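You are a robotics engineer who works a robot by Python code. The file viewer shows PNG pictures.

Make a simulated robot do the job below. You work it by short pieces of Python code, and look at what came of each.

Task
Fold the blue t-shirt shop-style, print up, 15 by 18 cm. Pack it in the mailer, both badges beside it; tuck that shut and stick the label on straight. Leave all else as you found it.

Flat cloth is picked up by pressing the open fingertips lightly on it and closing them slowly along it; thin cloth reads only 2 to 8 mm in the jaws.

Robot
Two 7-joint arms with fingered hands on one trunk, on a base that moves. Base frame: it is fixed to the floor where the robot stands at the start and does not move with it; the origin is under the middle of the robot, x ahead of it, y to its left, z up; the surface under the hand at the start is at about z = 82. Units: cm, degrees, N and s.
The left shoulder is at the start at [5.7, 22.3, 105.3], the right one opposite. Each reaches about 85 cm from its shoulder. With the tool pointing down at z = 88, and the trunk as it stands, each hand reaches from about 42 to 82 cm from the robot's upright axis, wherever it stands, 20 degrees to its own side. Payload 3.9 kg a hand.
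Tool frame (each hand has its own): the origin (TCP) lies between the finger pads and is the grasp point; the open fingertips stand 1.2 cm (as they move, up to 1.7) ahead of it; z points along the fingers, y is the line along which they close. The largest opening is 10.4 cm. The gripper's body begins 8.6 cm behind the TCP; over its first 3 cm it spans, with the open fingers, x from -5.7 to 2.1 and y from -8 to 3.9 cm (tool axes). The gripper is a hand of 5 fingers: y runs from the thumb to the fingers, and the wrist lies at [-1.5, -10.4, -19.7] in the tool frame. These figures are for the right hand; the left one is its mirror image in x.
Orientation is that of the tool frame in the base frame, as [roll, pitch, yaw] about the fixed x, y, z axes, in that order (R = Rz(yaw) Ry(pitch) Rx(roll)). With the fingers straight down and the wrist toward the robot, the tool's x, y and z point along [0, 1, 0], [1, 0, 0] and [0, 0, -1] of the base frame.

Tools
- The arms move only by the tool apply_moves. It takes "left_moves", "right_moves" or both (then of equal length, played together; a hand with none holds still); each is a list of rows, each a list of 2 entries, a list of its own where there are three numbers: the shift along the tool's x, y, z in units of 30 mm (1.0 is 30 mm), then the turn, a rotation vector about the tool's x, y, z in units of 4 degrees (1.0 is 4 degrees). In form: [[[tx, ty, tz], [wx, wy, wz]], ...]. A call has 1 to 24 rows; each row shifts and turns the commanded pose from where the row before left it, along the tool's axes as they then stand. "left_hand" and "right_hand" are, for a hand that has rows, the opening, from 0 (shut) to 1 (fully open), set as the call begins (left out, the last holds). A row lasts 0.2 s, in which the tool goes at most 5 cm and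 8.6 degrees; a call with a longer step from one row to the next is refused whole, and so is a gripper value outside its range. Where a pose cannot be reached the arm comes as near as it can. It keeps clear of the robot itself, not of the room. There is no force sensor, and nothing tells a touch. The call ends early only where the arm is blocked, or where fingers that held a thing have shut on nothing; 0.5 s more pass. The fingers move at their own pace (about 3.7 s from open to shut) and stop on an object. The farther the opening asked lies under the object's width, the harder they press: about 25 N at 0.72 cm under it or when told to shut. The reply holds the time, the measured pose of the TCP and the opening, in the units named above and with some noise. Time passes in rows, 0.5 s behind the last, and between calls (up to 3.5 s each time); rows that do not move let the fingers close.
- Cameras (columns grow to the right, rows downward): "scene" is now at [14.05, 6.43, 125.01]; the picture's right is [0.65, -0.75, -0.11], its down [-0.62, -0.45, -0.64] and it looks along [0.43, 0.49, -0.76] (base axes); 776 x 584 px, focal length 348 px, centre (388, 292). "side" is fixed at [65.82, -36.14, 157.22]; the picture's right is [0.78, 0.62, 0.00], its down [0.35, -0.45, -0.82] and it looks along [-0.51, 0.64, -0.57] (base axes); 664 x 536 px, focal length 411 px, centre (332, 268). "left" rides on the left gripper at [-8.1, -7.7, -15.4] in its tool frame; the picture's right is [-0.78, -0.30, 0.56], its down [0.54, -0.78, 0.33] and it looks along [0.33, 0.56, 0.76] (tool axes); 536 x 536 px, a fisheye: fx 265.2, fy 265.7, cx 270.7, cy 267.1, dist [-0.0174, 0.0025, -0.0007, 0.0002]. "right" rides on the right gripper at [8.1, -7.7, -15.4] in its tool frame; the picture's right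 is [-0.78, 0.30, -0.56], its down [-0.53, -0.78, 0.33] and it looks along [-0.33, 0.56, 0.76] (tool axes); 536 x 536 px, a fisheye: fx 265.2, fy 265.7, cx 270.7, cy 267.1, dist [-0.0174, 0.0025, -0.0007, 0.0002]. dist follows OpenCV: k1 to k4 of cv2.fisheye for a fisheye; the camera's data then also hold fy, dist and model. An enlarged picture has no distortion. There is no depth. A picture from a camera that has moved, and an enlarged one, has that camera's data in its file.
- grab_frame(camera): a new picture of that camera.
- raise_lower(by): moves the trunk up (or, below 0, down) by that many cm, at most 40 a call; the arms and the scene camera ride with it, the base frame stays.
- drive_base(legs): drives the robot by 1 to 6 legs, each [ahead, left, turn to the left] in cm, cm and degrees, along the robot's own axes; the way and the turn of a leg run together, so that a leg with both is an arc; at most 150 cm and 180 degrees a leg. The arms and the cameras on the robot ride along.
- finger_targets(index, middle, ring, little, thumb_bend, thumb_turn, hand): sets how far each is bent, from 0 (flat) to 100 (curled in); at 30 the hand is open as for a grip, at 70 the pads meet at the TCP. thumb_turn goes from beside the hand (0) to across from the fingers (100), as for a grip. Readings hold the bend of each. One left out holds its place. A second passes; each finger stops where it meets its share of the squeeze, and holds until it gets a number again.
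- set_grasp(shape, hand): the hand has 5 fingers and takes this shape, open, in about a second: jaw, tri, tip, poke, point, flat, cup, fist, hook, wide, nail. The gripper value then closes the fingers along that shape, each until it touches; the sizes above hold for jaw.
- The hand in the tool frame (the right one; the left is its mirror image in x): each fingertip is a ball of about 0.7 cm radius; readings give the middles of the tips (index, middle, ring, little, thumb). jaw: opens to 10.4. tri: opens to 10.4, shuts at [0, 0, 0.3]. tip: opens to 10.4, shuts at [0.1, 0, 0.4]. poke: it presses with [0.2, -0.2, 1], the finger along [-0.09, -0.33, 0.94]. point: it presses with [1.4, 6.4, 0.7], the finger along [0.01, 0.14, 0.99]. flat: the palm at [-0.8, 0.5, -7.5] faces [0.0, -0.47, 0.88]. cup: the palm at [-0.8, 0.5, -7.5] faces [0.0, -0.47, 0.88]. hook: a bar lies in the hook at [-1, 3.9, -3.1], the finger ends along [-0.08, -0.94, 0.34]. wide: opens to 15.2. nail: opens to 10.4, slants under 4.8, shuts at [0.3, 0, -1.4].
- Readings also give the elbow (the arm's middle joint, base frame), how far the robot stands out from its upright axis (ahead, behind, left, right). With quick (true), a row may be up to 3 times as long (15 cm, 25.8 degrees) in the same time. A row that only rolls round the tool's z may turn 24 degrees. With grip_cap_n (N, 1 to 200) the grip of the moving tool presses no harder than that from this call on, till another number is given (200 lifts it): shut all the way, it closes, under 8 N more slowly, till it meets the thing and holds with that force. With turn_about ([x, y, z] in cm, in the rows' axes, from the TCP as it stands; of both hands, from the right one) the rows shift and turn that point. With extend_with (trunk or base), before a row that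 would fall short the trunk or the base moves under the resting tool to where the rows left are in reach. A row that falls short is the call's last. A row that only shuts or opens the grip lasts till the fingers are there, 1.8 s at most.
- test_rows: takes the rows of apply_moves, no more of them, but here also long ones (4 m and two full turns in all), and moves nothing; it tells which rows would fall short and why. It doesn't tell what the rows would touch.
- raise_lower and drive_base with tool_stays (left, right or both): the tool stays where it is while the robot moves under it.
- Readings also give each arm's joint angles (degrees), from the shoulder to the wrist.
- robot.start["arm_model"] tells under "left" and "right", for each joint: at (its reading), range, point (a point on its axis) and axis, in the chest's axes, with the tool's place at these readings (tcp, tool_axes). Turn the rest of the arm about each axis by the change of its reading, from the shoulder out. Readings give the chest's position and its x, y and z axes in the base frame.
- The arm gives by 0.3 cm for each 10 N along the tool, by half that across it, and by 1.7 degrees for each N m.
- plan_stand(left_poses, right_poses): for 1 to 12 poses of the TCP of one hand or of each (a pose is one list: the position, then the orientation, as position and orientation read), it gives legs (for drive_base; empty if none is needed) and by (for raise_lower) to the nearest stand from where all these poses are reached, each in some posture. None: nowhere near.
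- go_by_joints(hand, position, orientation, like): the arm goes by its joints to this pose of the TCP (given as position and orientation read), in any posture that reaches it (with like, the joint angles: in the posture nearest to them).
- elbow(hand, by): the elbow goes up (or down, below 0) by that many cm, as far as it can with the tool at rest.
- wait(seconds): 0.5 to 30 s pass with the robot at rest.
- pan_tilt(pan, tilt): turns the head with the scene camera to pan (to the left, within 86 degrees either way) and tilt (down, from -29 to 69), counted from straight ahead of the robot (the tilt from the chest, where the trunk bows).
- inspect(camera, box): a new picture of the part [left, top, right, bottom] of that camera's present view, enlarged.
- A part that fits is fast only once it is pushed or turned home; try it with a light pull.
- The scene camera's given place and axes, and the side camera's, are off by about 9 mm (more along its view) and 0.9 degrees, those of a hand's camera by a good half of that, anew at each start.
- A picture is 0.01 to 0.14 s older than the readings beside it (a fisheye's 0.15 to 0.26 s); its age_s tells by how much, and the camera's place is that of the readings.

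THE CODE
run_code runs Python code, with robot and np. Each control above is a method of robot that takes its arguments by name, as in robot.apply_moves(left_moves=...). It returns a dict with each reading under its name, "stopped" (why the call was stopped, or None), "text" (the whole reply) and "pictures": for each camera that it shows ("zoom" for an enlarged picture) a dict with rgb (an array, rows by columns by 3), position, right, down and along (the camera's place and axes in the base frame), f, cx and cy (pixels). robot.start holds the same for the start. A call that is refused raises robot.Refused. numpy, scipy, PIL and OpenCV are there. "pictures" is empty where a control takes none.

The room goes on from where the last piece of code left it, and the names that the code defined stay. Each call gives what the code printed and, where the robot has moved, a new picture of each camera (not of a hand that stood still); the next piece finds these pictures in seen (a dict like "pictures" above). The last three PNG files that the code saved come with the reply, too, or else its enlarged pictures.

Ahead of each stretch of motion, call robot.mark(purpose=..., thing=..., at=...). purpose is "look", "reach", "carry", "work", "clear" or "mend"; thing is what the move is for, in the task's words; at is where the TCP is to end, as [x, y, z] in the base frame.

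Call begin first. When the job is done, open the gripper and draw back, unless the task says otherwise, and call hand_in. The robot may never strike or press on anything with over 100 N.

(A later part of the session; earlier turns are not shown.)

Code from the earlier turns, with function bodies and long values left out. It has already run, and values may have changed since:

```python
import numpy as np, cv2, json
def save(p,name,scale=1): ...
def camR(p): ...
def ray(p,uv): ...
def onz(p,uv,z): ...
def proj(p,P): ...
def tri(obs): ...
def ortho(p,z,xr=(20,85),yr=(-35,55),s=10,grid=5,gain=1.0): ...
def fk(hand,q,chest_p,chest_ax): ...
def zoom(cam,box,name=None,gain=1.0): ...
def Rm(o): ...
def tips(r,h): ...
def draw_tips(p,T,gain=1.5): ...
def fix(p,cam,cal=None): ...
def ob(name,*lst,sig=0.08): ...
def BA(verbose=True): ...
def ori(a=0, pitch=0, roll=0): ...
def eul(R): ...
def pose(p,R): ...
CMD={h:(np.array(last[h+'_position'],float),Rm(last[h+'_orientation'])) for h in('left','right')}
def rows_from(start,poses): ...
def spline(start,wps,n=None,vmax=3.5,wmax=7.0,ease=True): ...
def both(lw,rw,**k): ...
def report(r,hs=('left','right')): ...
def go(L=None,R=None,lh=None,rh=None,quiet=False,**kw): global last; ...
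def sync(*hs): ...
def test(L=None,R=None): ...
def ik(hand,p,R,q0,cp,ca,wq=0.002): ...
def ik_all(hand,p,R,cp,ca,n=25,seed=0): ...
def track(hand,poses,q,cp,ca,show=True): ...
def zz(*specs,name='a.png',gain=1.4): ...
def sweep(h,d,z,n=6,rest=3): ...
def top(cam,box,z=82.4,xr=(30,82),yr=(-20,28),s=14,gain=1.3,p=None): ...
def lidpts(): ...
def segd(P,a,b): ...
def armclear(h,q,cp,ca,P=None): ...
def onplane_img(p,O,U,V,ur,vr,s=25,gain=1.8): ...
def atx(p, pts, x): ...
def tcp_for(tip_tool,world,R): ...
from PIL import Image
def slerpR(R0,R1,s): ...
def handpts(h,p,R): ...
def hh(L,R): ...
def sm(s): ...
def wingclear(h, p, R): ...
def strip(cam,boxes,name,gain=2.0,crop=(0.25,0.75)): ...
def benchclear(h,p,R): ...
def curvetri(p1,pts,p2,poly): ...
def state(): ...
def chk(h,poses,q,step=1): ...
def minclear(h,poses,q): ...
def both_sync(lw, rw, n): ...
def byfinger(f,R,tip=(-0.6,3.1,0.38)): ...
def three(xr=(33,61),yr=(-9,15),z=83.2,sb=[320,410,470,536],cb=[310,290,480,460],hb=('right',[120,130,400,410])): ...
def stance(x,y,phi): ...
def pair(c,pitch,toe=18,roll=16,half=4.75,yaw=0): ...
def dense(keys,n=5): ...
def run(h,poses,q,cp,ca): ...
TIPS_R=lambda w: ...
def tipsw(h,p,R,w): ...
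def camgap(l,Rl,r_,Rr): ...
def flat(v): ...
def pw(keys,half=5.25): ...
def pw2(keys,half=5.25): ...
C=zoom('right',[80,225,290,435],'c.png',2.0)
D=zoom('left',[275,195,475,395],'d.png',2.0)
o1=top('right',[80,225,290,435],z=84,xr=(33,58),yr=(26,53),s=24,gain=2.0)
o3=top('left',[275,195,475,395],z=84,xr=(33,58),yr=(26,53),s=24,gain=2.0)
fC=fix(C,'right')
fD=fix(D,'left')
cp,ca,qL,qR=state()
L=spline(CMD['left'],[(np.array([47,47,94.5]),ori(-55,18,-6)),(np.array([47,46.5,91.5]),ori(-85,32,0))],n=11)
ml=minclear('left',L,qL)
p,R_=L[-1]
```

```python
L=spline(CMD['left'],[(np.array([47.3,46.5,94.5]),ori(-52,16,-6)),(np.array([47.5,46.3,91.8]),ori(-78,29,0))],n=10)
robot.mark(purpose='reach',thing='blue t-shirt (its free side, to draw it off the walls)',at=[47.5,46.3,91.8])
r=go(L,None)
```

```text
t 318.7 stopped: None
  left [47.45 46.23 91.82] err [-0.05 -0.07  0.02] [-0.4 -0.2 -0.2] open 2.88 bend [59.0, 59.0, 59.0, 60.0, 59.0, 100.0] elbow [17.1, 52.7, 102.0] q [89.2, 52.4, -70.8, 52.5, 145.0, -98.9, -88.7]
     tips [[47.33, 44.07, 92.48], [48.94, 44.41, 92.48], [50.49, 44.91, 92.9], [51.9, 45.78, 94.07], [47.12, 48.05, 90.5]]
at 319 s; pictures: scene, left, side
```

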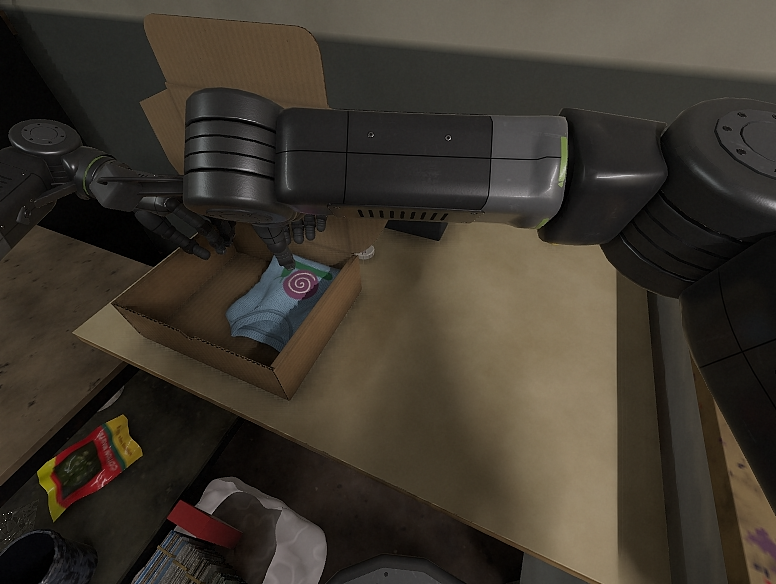

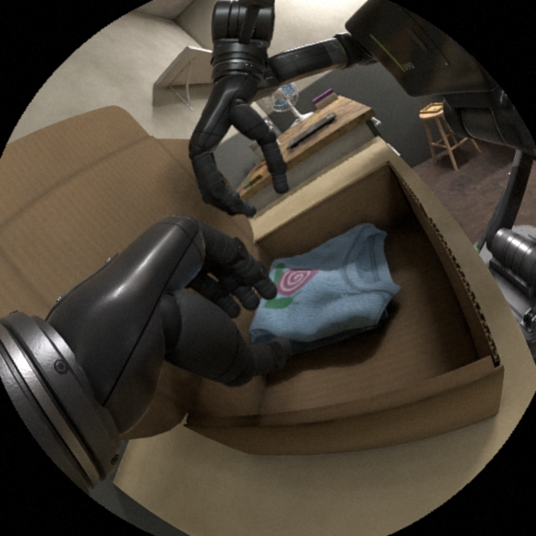

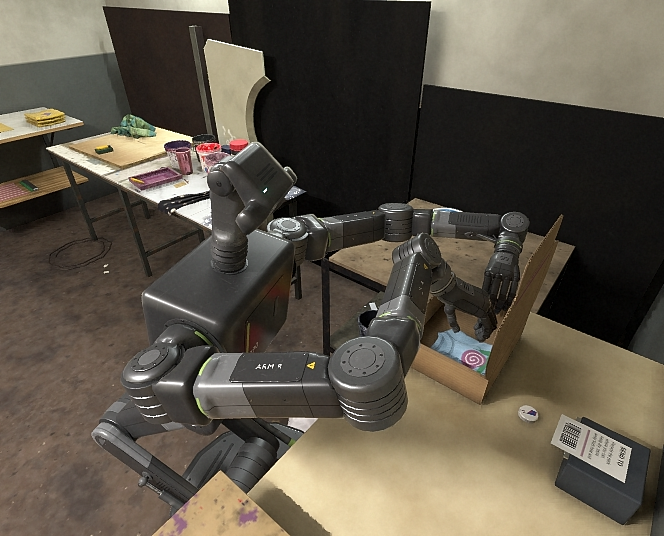

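```python
D=zoom('left',[240,215,415,390],'d.png',2.4)
E=zoom('left',[310,265,410,365],'c.png',3.0)
```

```text
at 319 s; pictures: d.png, c.png
```

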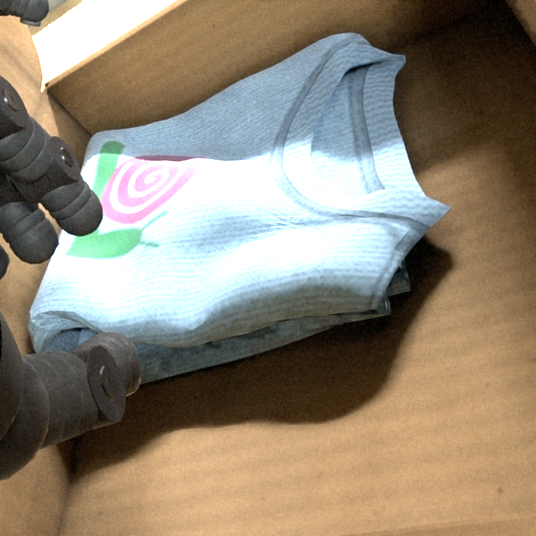

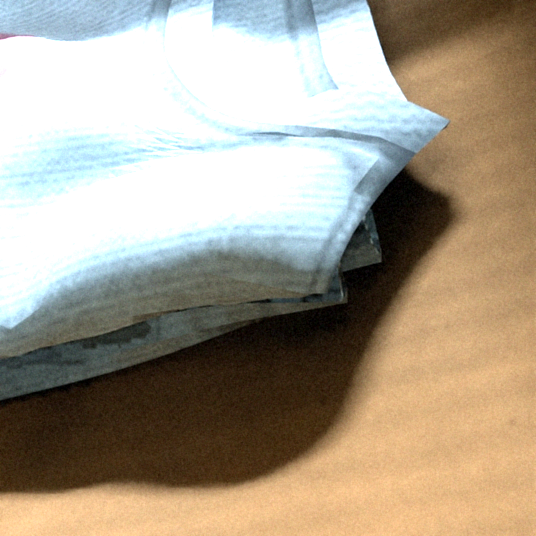

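```python
fE=fix(E,'left'); fD2=fix(D,'left')
for z in [82.5,83,83.5]:
    print(z,[onz(fE,uv,z).round(1) for uv in [(346,302),(381,262),(200,340),(0,402)]],onz(fD2,(140,385),z).round(1))
print('L shoulder',tri([(fC,(168,131)),(fE,(320,290))]),'tip',tri([(fC,(141,217)),(fE,(448,122))]))
```

```text
82.5 [array([42.5, 42.3, 82.5]), array([41.7, 41.7, 82.5]), array([45.6, 42.2, 82.5]), array([50.6, 42.2, 82.5])] [52.9 42.1 82.5]
83 [array([42.3, 42.8, 83. ]), array([41.5, 42.1, 83. ]), array([45.3, 42.6, 83. ]), array([50.2, 42.7, 83. ])] [52.5 42.6 83. ]
83.5 [array([42.2, 43.2, 83.5]), array([41.4, 42.5, 83.5]), array([45.1, 43.1, 83.5]), array([49.9, 43.1, 83.5])] [52.  43.  83.5]
L shoulder (array([42.42, 43.03, 83.82]), array([0.08, 0.08])) tip (array([39.56, 39.66, 83.43]), array([0., 0.]))
at 319 s; pictures: none, as the robot has not moved
```

```python
cp,ca,qL,qR=state()
RL=ori(-68,8,0); PL=np.array([45.0,41.7,84.0])
print(tipsw('left',PL,RL,3.05).round(2))
L=spline(CMD['left'],[(PL+[0.6,1.3,5.5],ori(-70,14,0)),(PL+[0,0,2.5],RL),(PL,RL)],n=10)
ml=minclear('left',L,qL); print(ml,hh(L,[CMD['right']]*len(L)))
print([(PL+RL@np.array(t)).round(1) for t in [(0,-5.6,-4),(0,-6.3,-6.5),(0,-6.8,-8.6)]])
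assert ml[1]<0.1 and hh(L,[CMD['right']]*len(L)).min()>3
robot.mark(purpose='reach',thing='blue t-shirt (its free side)',at=PL.tolist())
r=go(L,None,lh=0.44)
zz(('left',[200,220,400,420]),('right',[80,200,290,410]),name='a.png',gain=2.0)
```

```text
[[45.62 38.64 84.05]
 [47.23 39.25 84.03]
 [48.76 39.86 84.44]
 [50.15 40.44 85.7 ]
 [43.87 44.51 83.27]]
(8.7, 0.0, array([ 87.08858467,  63.57697187, -78.01814988,  86.4091509 ,
       126.2421845 , -72.11304895, -70.53817157])) [9.5 8.8 8.2 7.6 7.1 6.6 6.  6.2 6.9 7.2]
[array([42.7, 47.4, 87.2]), array([42.3, 48.3, 89.6]), array([42. , 49.1, 91.6])]
t 321.1 stopped: None
  left [44.97 41.59 84.01] err [-0.03 -0.11  0.01] [-0.3 -0.   0.2] open 4.5 bend [52.0, 52.0, 52.0, 53.0, 54.0, 100.0] elbow [11.0, 54.6, 102.2] q [87.8, 63.7, -78.8, 87.0, 126.6, -71.6, -70.0]
     tips [[45.55, 38.58, 84.1], [47.05, 39.21, 84.04], [48.6, 39.81, 84.45], [50.07, 40.52, 85.73], [43.79, 44.48, 83.29]]
at 321 s; pictures: scene, left, side, a.png
```

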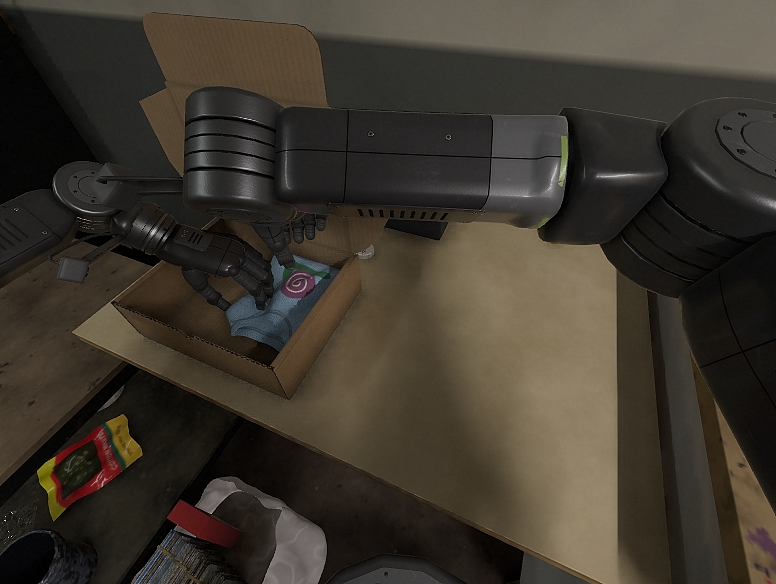

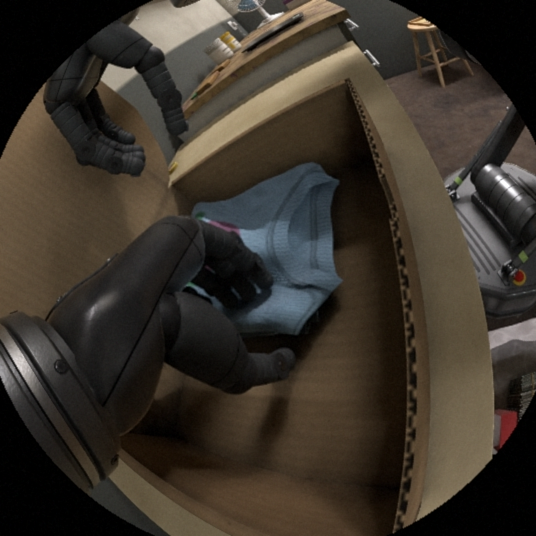

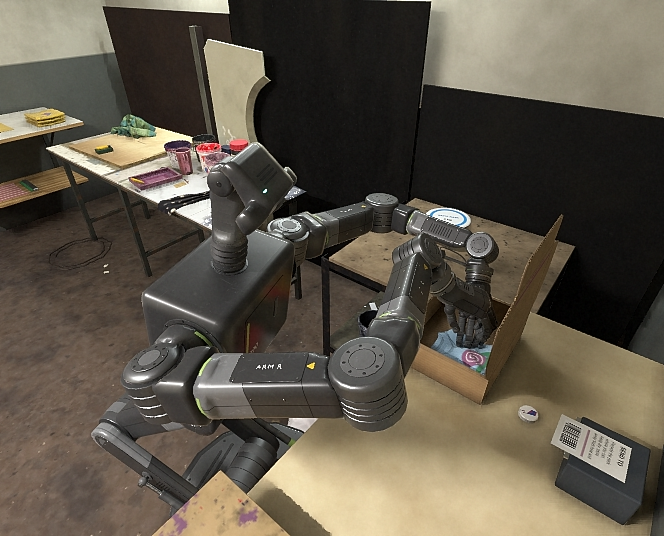

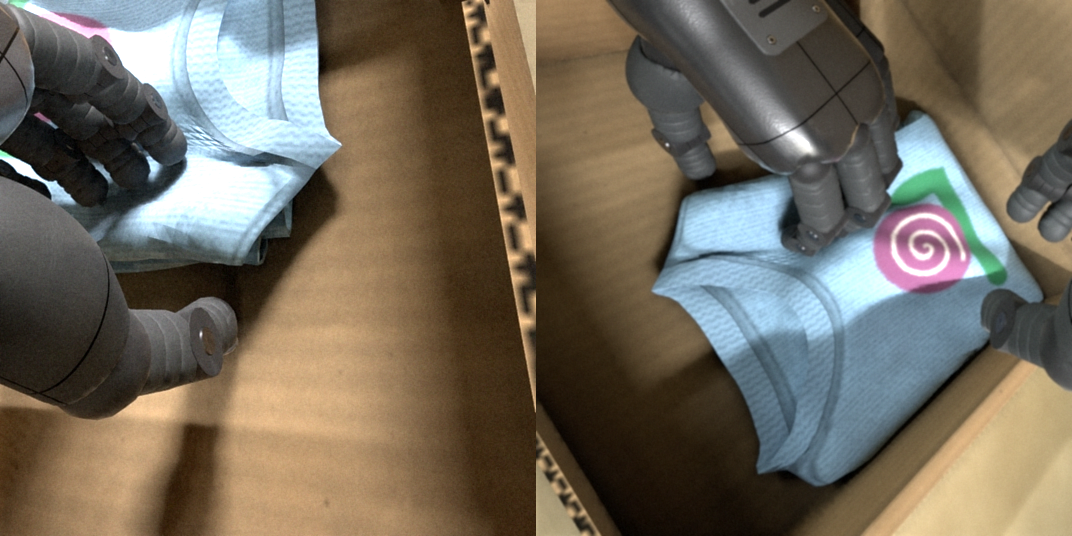

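```python
P1=PL+0.7*flat(RL[:,1])+[0,0,-0.2]; RL1=ori(-68,5,0)
L=spline(CMD['left'],[(P1,RL1)],n=8,ease=False)+[(P1,RL1)]*2
robot.mark(purpose='work',thing='blue t-shirt (draw it off the walls)',at=(P1+[-1.9,0.2,0.6]).round(1).tolist())
r=go(L,None,lh=0.0,quiet=True)
L=spline(CMD['left'],[(P1+[-0.5,0,0.5],RL1),(P1+[-1.9,0.2,0.6],RL1)],n=5)
r=go(L,None)
zz(('left',[200,170,420,390]),('right',[70,200,290,420]),name='a.png',gain=2.0)
o1=top('right',[60,200,290,435],z=84,xr=(33,58),yr=(26,53),s=24,gain=2.0)
Image.fromarray(o1).save('t.png')
```

```text
t 325.2 stopped: None
  left [43.34 41.15 84.43] err [-0.02 -0.1   0.03] [-0.1 -0.2  0.1] open 0.0 bend [67.0, 70.0, 72.0, 72.0, 70.0, 100.0] elbow [9.8, 54.8, 102.7] q [88.8, 66.0, -78.7, 92.4, 123.3, -71.6, -66.0]
     tips [[42.88, 40.12, 83.99], [44.63, 41.09, 83.99], [45.91, 42.26, 84.38], [47.32, 42.68, 85.64], [43.01, 41.75, 84.01]]
at 325 s; pictures: scene, left, side, a.png, t.png
```

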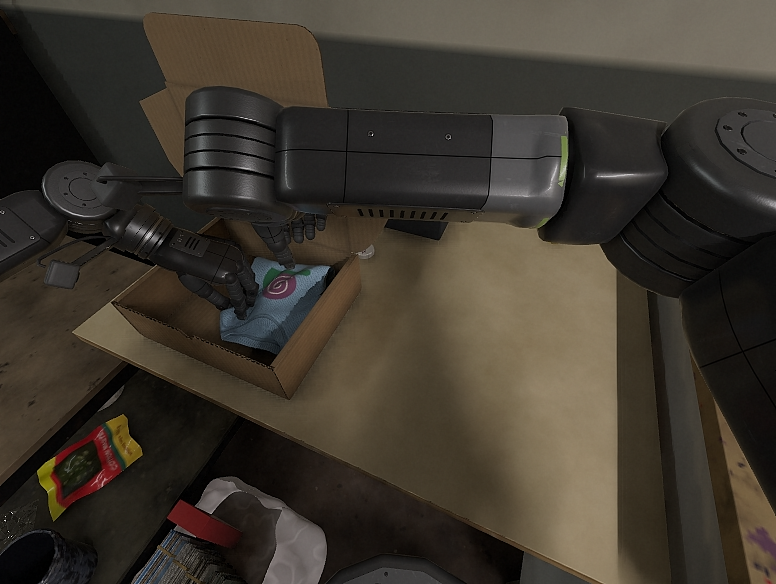

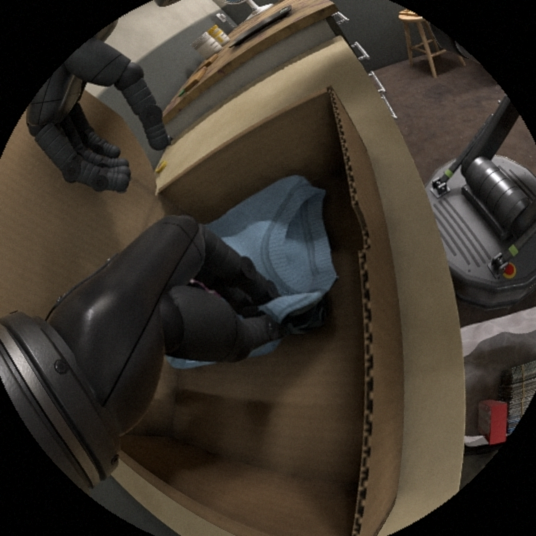

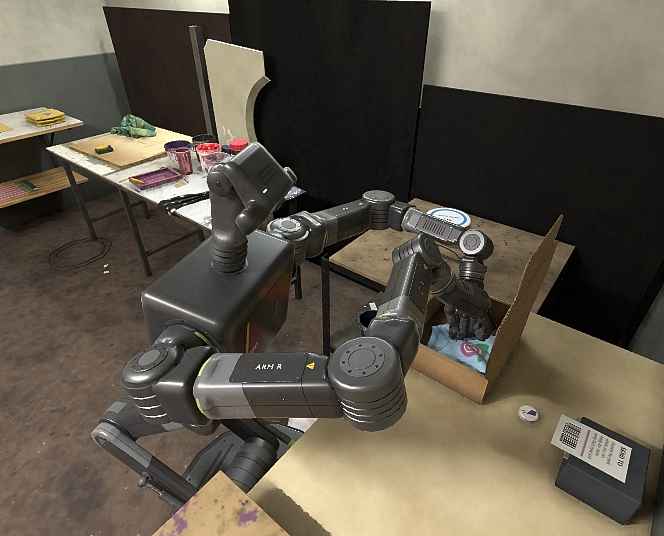

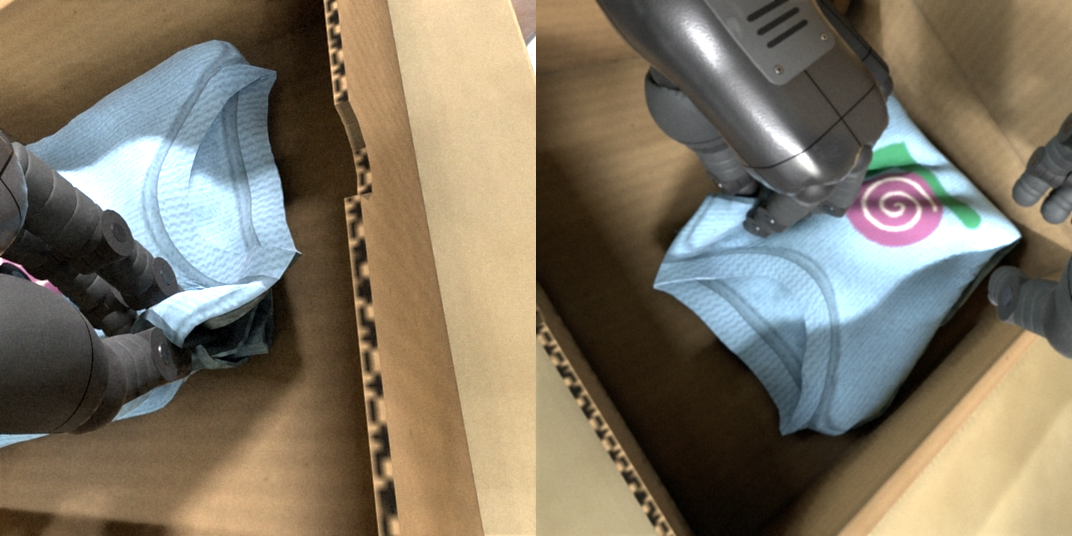

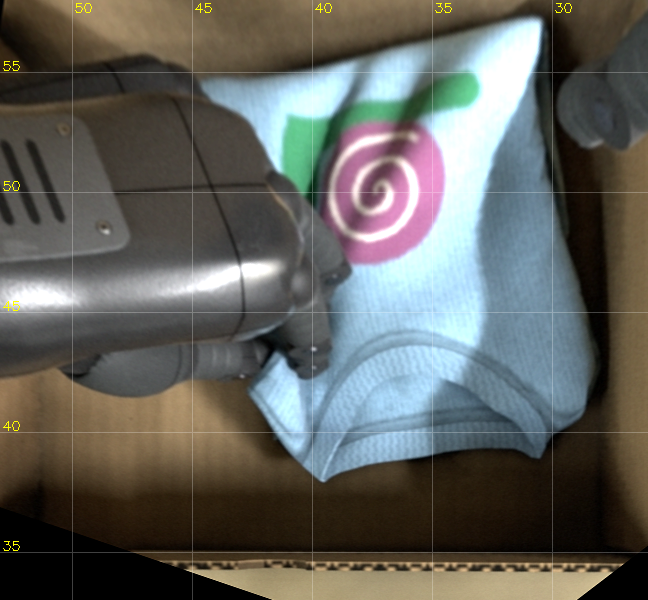

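```python
print(CMD)
im=top('right',[60,200,290,435],z=84,xr=(33,58),yr=(26,53),s=24,gain=2)
Image.fromarray(im).save('t1.png')
p=robot.grab_frame(camera='side')
Image.fromarray(p['pictures']['side']['rgb']).save('side.png')
p=robot.grab_frame(camera='scene')
Image.fromarray(p['pictures']['scene']['rgb']).save('scene.png')
```

```text
{'left': (array([43.36222462, 41.2509713 , 84.4       ]), array([[ 9.27183855e-01,  3.73181102e-01,  3.26491159e-02],
       [ 3.74606593e-01, -9.23655640e-01, -8.08093975e-02],
       [-3.46944695e-18,  8.71557427e-02, -9.96194698e-01]])), 'right': (array([48.3339746, 31.85     , 95.8      ]), array([[-0.50176581,  0.85957018,  0.09679967],
       [ 0.86483005,  0.49627308,  0.07603962],
       [ 0.01732232,  0.12186934, -0.99239498]]))}
at 325 s; pictures: t1.png, side.png, scene.png
```

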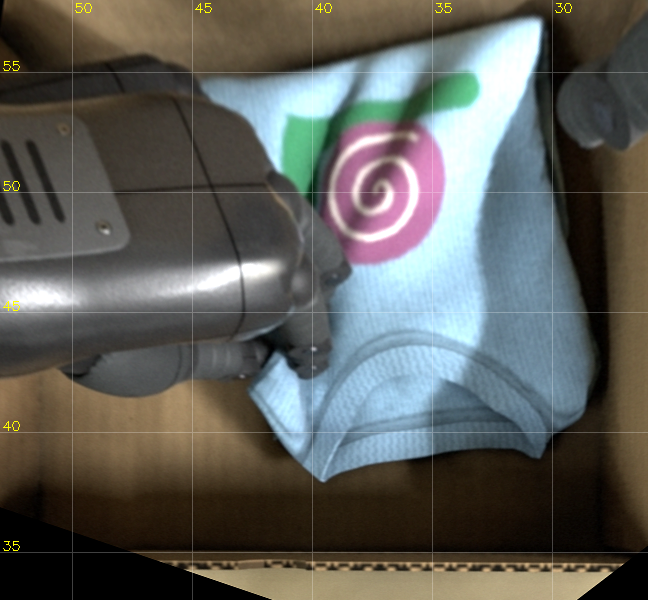

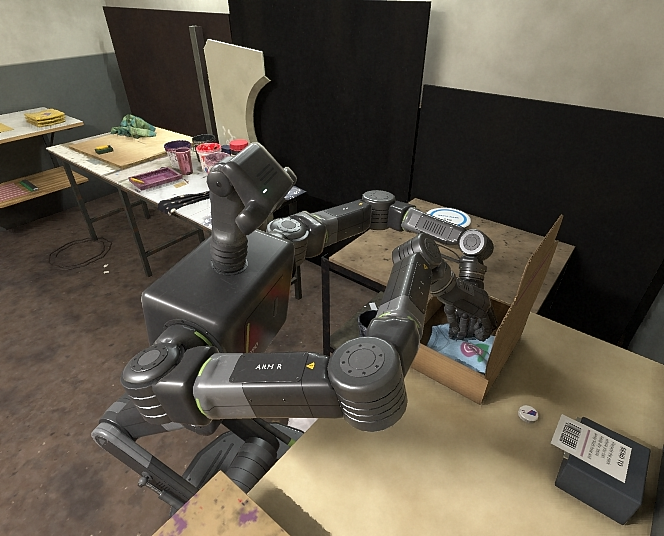

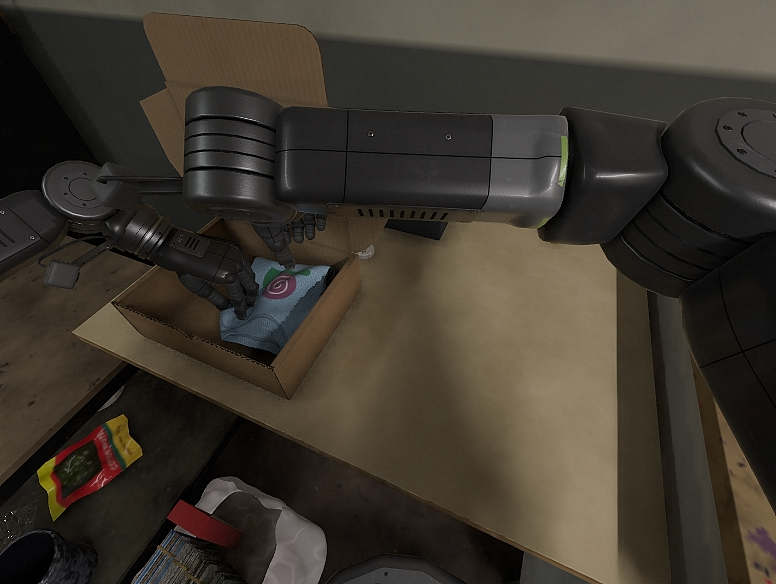

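```python
zz(('side',[400,290,520,400]),('scene',[190,230,370,400]),name='a.png',gain=1.4)
p=robot.grab_frame(camera='left')
Image.fromarray(p['pictures']['left']['rgb']).save('l.png')
p=robot.grab_frame(camera='right')
Image.fromarray(p['pictures']['right']['rgb']).save('r.png')
```

```text
at 325 s; pictures: a.png, l.png, r.png
```

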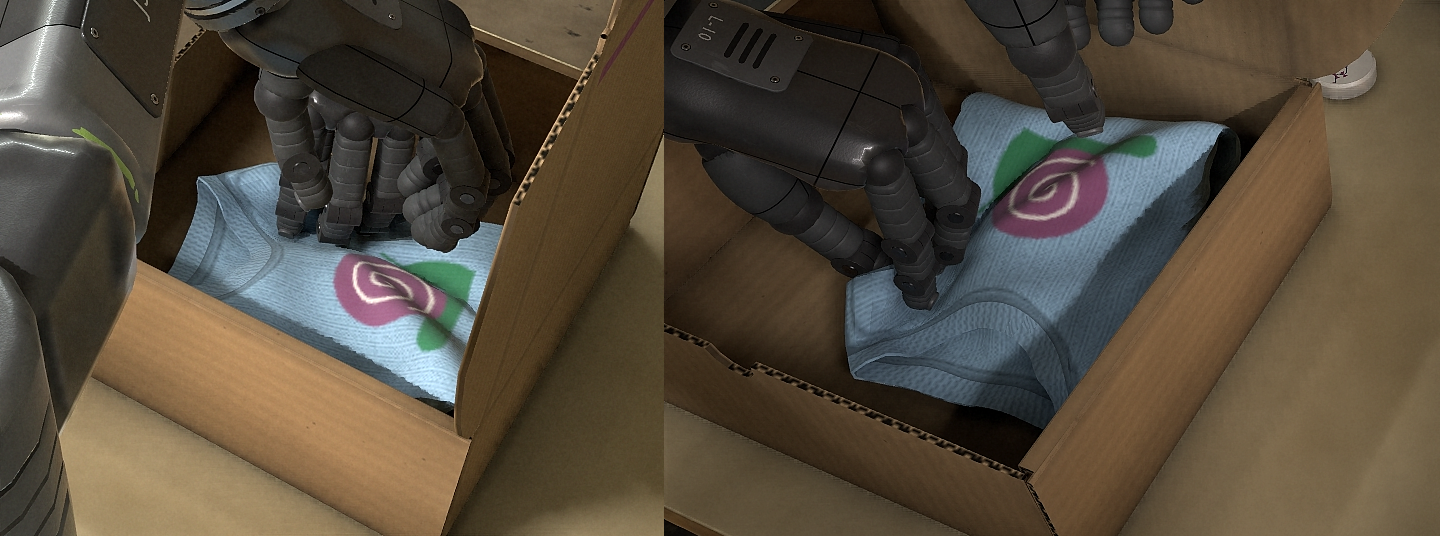

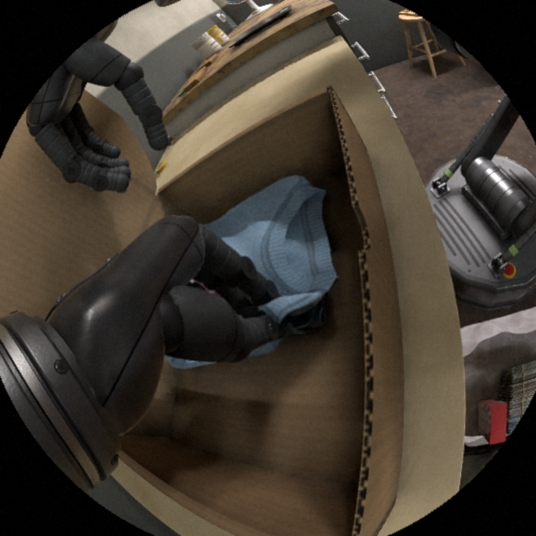

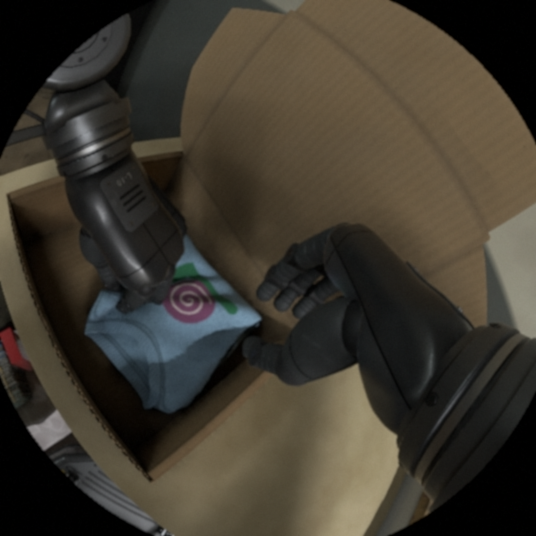

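```python
zl=zoom('left',[150,160,370,380],'zl.png',2.0)
zr=zoom('right',[70,225,280,435],'zr.png',1.8)
print(type(zl), zl.keys() if hasattr(zl,'keys') else None)
```

```text
<class 'dict'> dict_keys(['position', 'right', 'down', 'along', 'f', 'cx', 'cy', 'age_s', 'rgb'])
at 325 s; pictures: zl.png, zr.png
```

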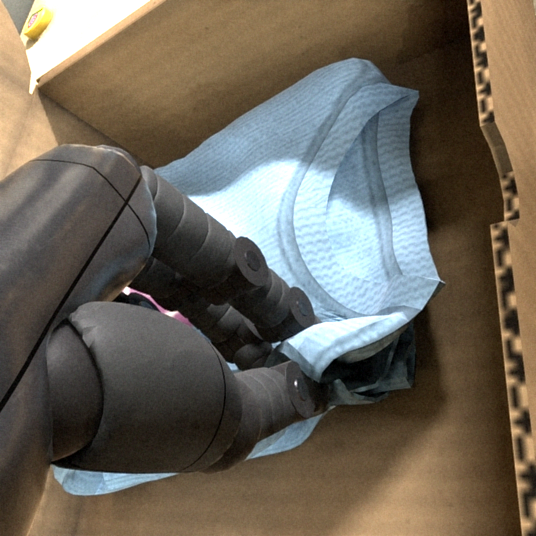

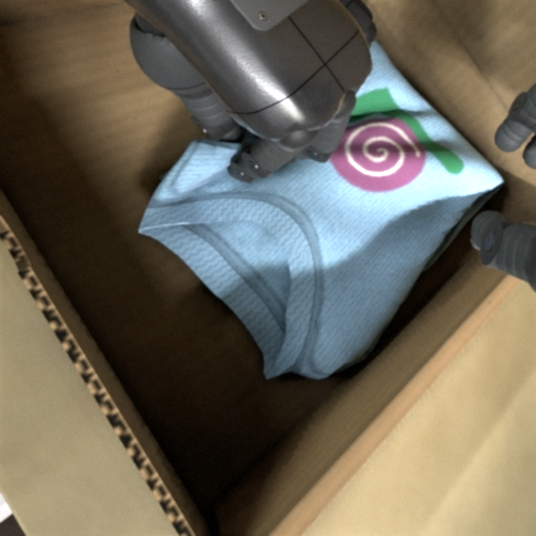

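```python
zs=zoom('scene',[190,230,370,400],'zs.png',1.6)
L_=fix(zl,'left');R_=fix(zr,'right');S_=fix(zs,'scene')
print(zs['rgb'].shape)
print('left tip',tri([(L_,(443,283)),(R_,(139,232))]))
print('right tip',tri([(L_,(418,92)),(R_,(266,378))]))
print('right shoulder',tri([(L_,(360,59)),(R_,(320,378))]))
for nm,uv in [('leftfold',(56,475)),('leftfold2',(75,494)),('hem',(414,386))]:
    print(nm,[np.round(onz(L_,uv,z),1) for z in (82.5,83.5,84.5)])
```

```text
(584, 776, 3)
left tip (array([37.9 , 39.36, 84.82]), array([0., 0.]))
right tip (array([39.02, 30.48, 83.39]), array([0.01, 0.01]))
right shoulder (array([40.66, 29.03, 84.83]), array([0.12, 0.12]))
leftfold [array([58.3, 44.1, 82.5]), array([56.7, 44.2, 83.5]), array([55.1, 44.3, 84.5])]
leftfold2 [array([56.5, 44.9, 82.5]), array([55. , 45. , 83.5]), array([53.5, 45. , 84.5])]
hem [array([39.9, 41.5, 82.5]), array([39.5, 41.8, 83.5]), array([39. , 42.1, 84.5])]
at 325 s; pictures: zs.png
```

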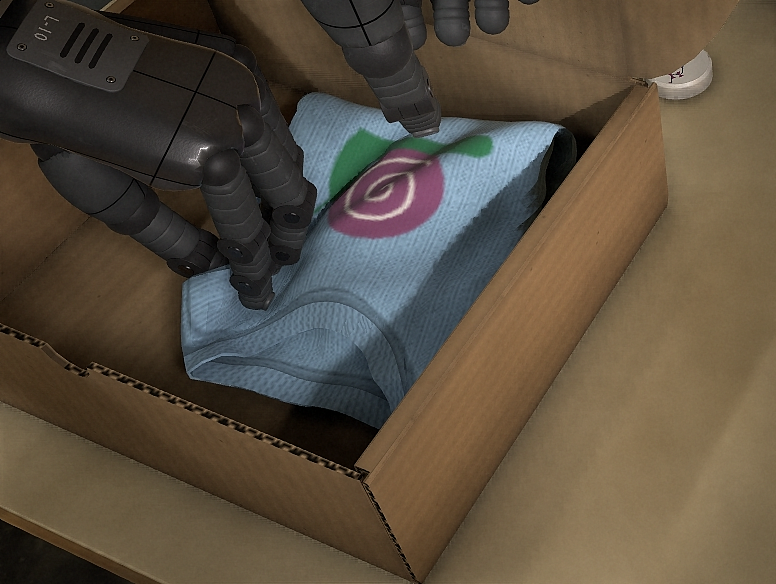

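```python
print('back right',tri([(S_,(558,126)),(R_,(502,182))]))
print('left fold',tri([(S_,(304,95)),(L_,(58,485))]))
print('flower centre',tri([(S_,(380,188)),(R_,(378,152))]))
print('leaf right',tri([(S_,(490,146)),(R_,(461,170))]))
print('leaf left',tri([(S_,(361,128)),(R_,(388,89))]))
print('neck front bottom',tri([(S_,(330,290)),(R_,(295,212))]))
```

```text
back right (array([54.59, 30.9 , 87.3 ]), array([0.09, 0.09]))
left fold (array([53.23, 44.86, 85.62]), array([0.11, 0.11]))
flower centre (array([48.73, 36.96, 86.49]), array([0.07, 0.07]))
leaf right (array([52.37, 33.2 , 87.25]), array([0.04, 0.04]))
leaf left (array([51.84, 40.28, 86.3 ]), array([0.06, 0.06]))
neck front bottom (array([43.65, 36.48, 85.15]), array([0.14, 0.14]))
at 325 s; pictures: none, as the robot has not moved
```

```python
cp,ca,qL,qR=state()
L=spline(CMD['left'],[(np.array([42.6,43.6,84.4]),ori(-77,5,0))],n=6)
print(minclear('left',L,qL))
print(test(L=L))
print(hh(L,[CMD['right']]*len(L)))
```

```text
(12.5, 0.0, array([ 88.78679411,  63.94329162, -78.1951761 ,  84.2734954 ,
       125.96302166, -81.37664192, -77.90473273]))
every row is in reach
left fingertips at the last pose, as now bent (base frame): [[42.0, 42.7, 83.9], [43.9, 43.3, 83.9], [45.3, 44.2, 84.4], [46.8, 44.4, 85.6], [42.4, 44.2, 83.9]]
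{'stopped': None, 'text': 'every row is in reach\nleft fingertips at the last pose, as now bent (base frame): [[42.0, 42.7, 83.9], [43.9, 43.3, 83.9], [45.3, 44.2, 84.4], [46.8, 44.4, 85.6], [42.4, 44.2, 83.9]]', 'every row is in reach': '', 'left fingertips at the last pose, as now bent (base frame)': [[42.0, 42.7, 83.9], [43.9, 43.3, 83.9], [45.3, 44.2, 84.4], [46.8, 44.4, 85.6], [42.4, 44.2, 83.9]], 'pictures': {}}
[7.1 7.4 7.8 8.2 8.6 8.8]
at 325 s; pictures: scene, side
```

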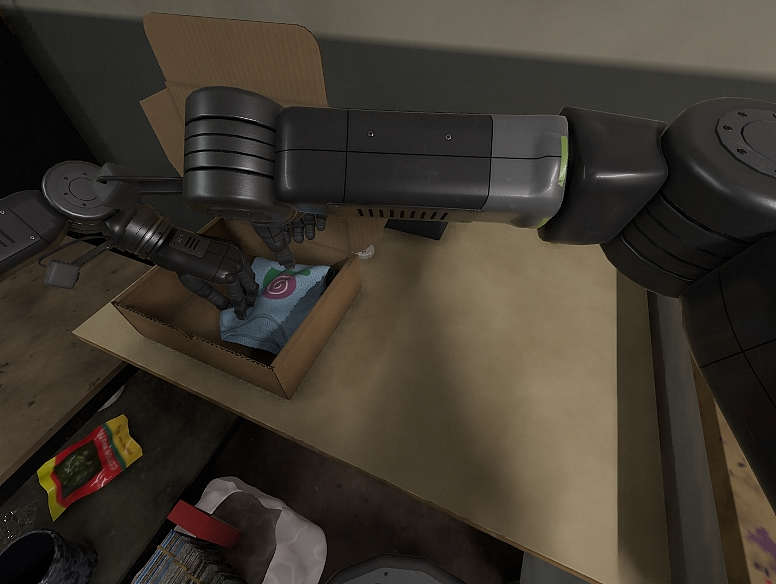

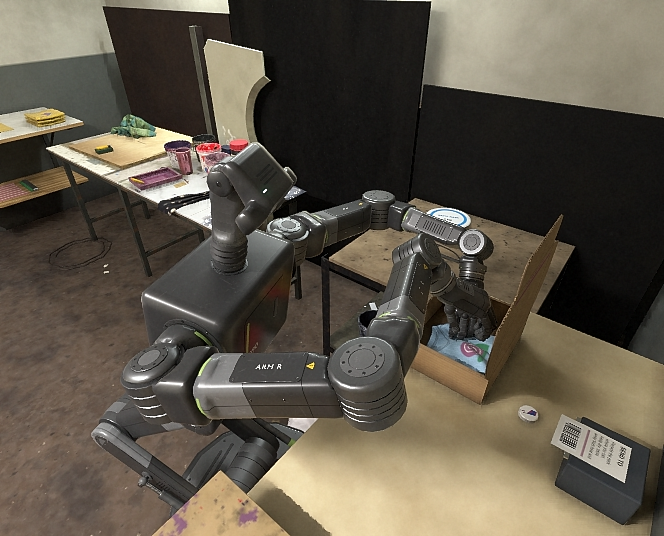

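```python
robot.mark(purpose='mend',thing='blue t-shirt',at=[42.6,43.6,84.4])
r=go(L=L)
im=top('right',[60,200,290,435],z=85,xr=(33,58),yr=(26,53),s=24,gain=2)
Image.fromarray(im).save('t1.png')
zl=zoom('left',[150,160,370,380],'zl.png',2.0)
zs=zoom('scene',[190,230,370,400],'zs.png',1.6)
```

```text
t 326.7 stopped: None
  left [42.55 43.48 84.43] err [-0.05 -0.12  0.03] [-0.   0.2 -0.1] open 0.0 bend [67.0, 70.0, 72.0, 72.0, 70.0, 100.0] elbow [10.9, 54.6, 102.9] q [90.3, 64.0, -79.9, 84.9, 126.5, -80.9, -77.6]
     tips [[41.93, 42.54, 83.99], [43.81, 43.21, 83.98], [45.26, 44.17, 84.36], [46.73, 44.35, 85.62], [42.32, 44.13, 84.01]]
at 327 s; pictures: scene, left, side, t1.png, zl.png, zs.png
```

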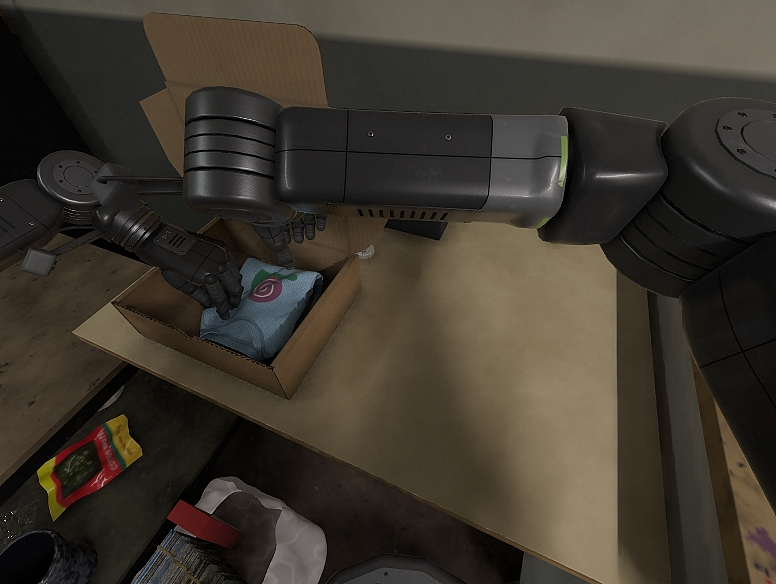

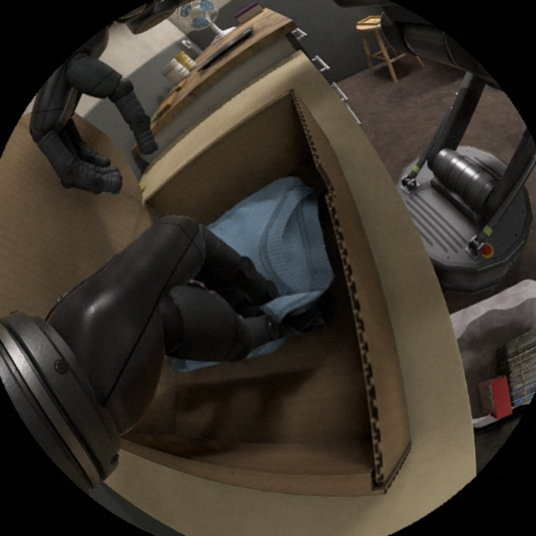

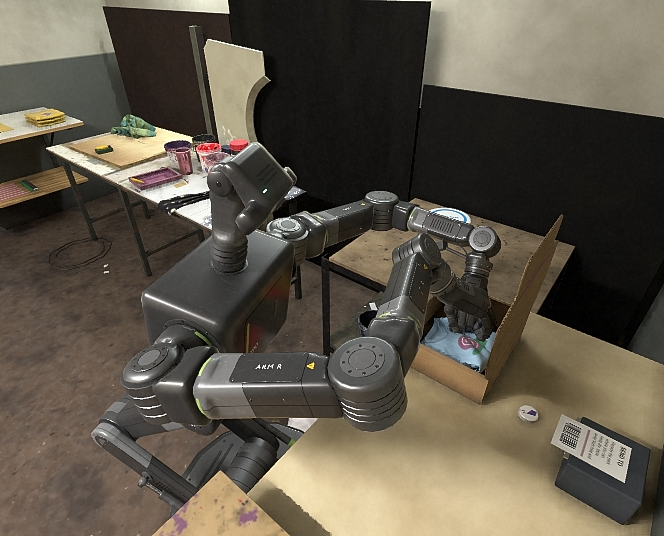

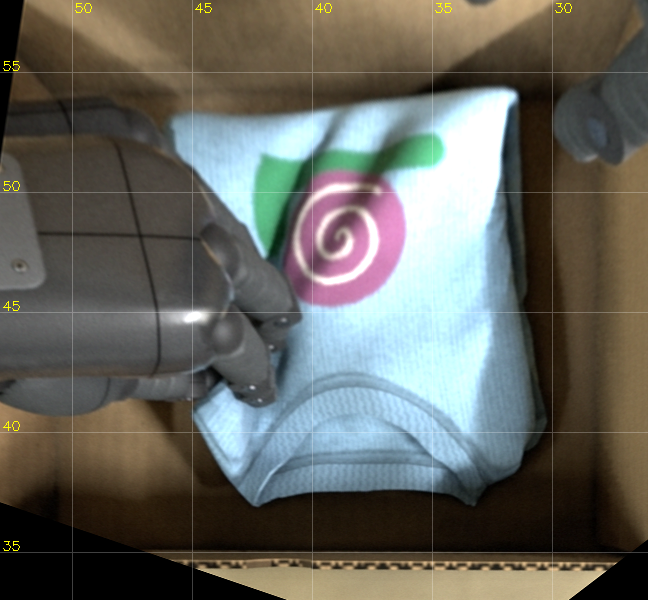

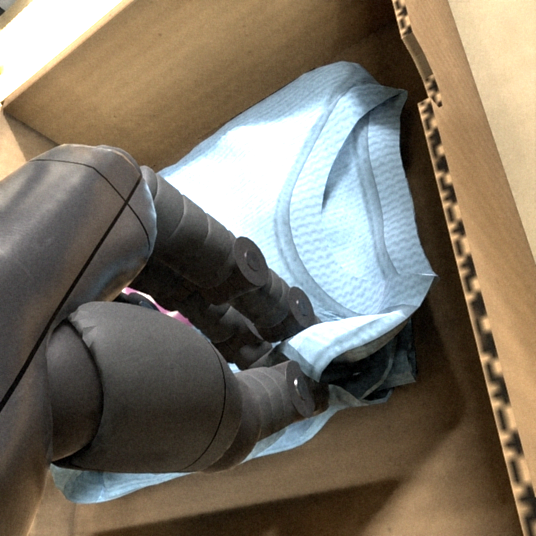

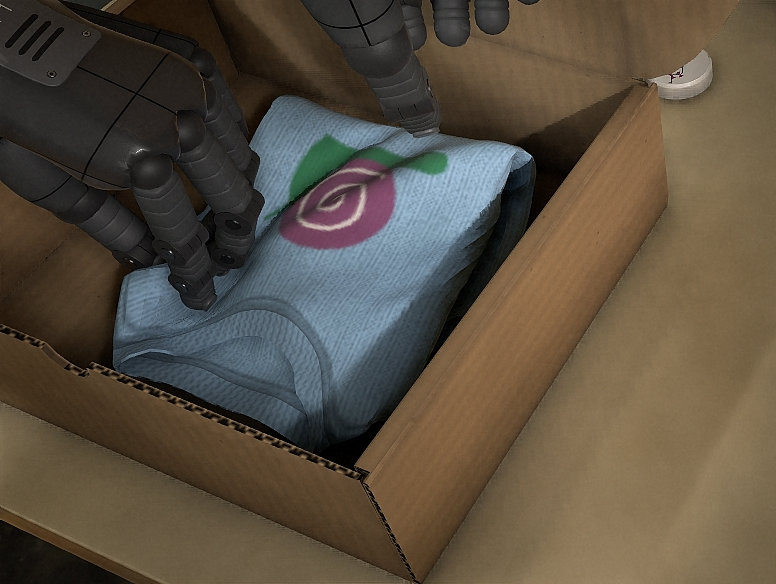

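```python
zr=zoom('right',[70,225,280,435],'zr.png',1.8)
zd=zoom('side',[400,290,520,400],'zd.png',1.4)
zs2=zoom('scene',[270,250,350,340],'zs2.png',2.2)
```

```text
at 327 s; pictures: zr.png, zd.png, zs2.png
```

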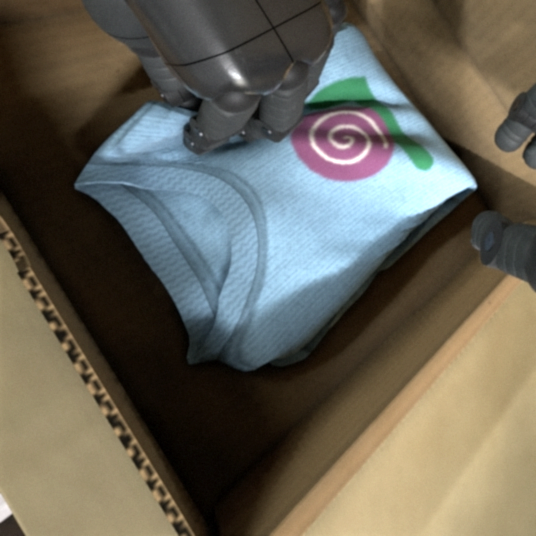

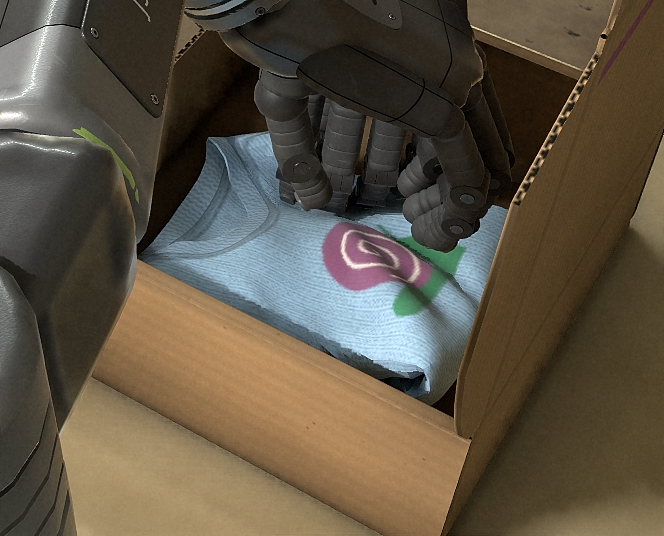

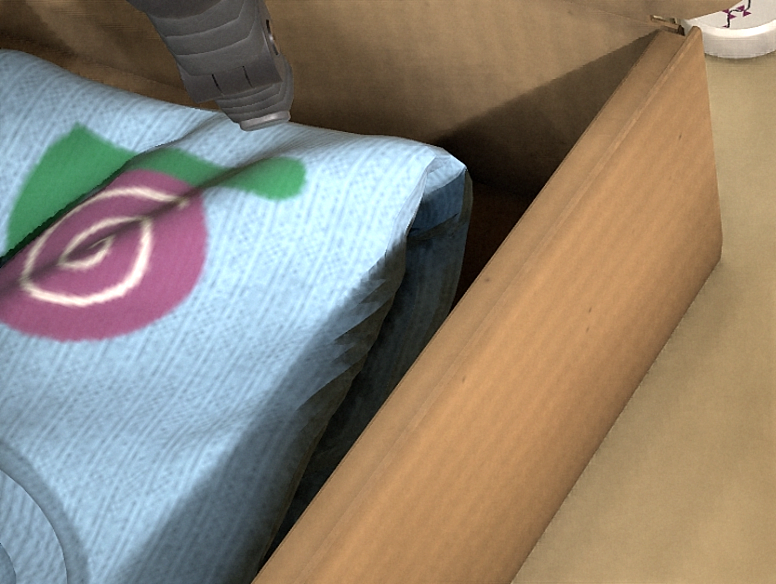

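```python
R0=ori(-78,5,0)
L1=spline(CMD['left'],[(np.array([42.6,42.8,83.9]),R0)],n=3)
robot.mark(purpose='carry',thing='blue t-shirt',at=[42.6,42.8,83.9])
r=go(L=L1,quiet=True)
robot.mark(purpose='clear',thing='blue t-shirt',at=[42.6,44.0,90.0])
L2=spline(CMD['left'],[(np.array([42.6,43.0,84.2]),R0)],n=4)
L2+=spline(L2[-1],[(np.array([42.6,44.2,90.0]),R0)],n=6)
r=go(L=L2,lh=0.3)
im=top('right',[60,200,290,435],z=84.5,xr=(33,58),yr=(26,53),s=24,gain=2)
Image.fromarray(im).save('t1.png')
zl=zoom('left',[150,160,370,380],'zl.png',2.0)
zs=zoom('scene',[190,230,370,400],'zs.png',1.6)
```

```text
t 330.8 stopped: None
  left [42.54 44.19 90.03] err [-0.06 -0.01  0.03] [-0.  -0.   0.2] open 3.21 bend [58.0, 57.0, 58.0, 58.0, 57.0, 100.0] elbow [11.4, 54.6, 104.3] q [94.8, 63.4, -76.1, 83.0, 127.2, -88.1, -74.0]
     tips [[42.4, 41.9, 89.86], [44.13, 42.14, 89.8], [45.76, 42.59, 90.25], [47.25, 42.78, 91.46], [41.97, 46.43, 89.58]]
at 331 s; pictures: scene, left, side, t1.png, zl.png, zs.png
```

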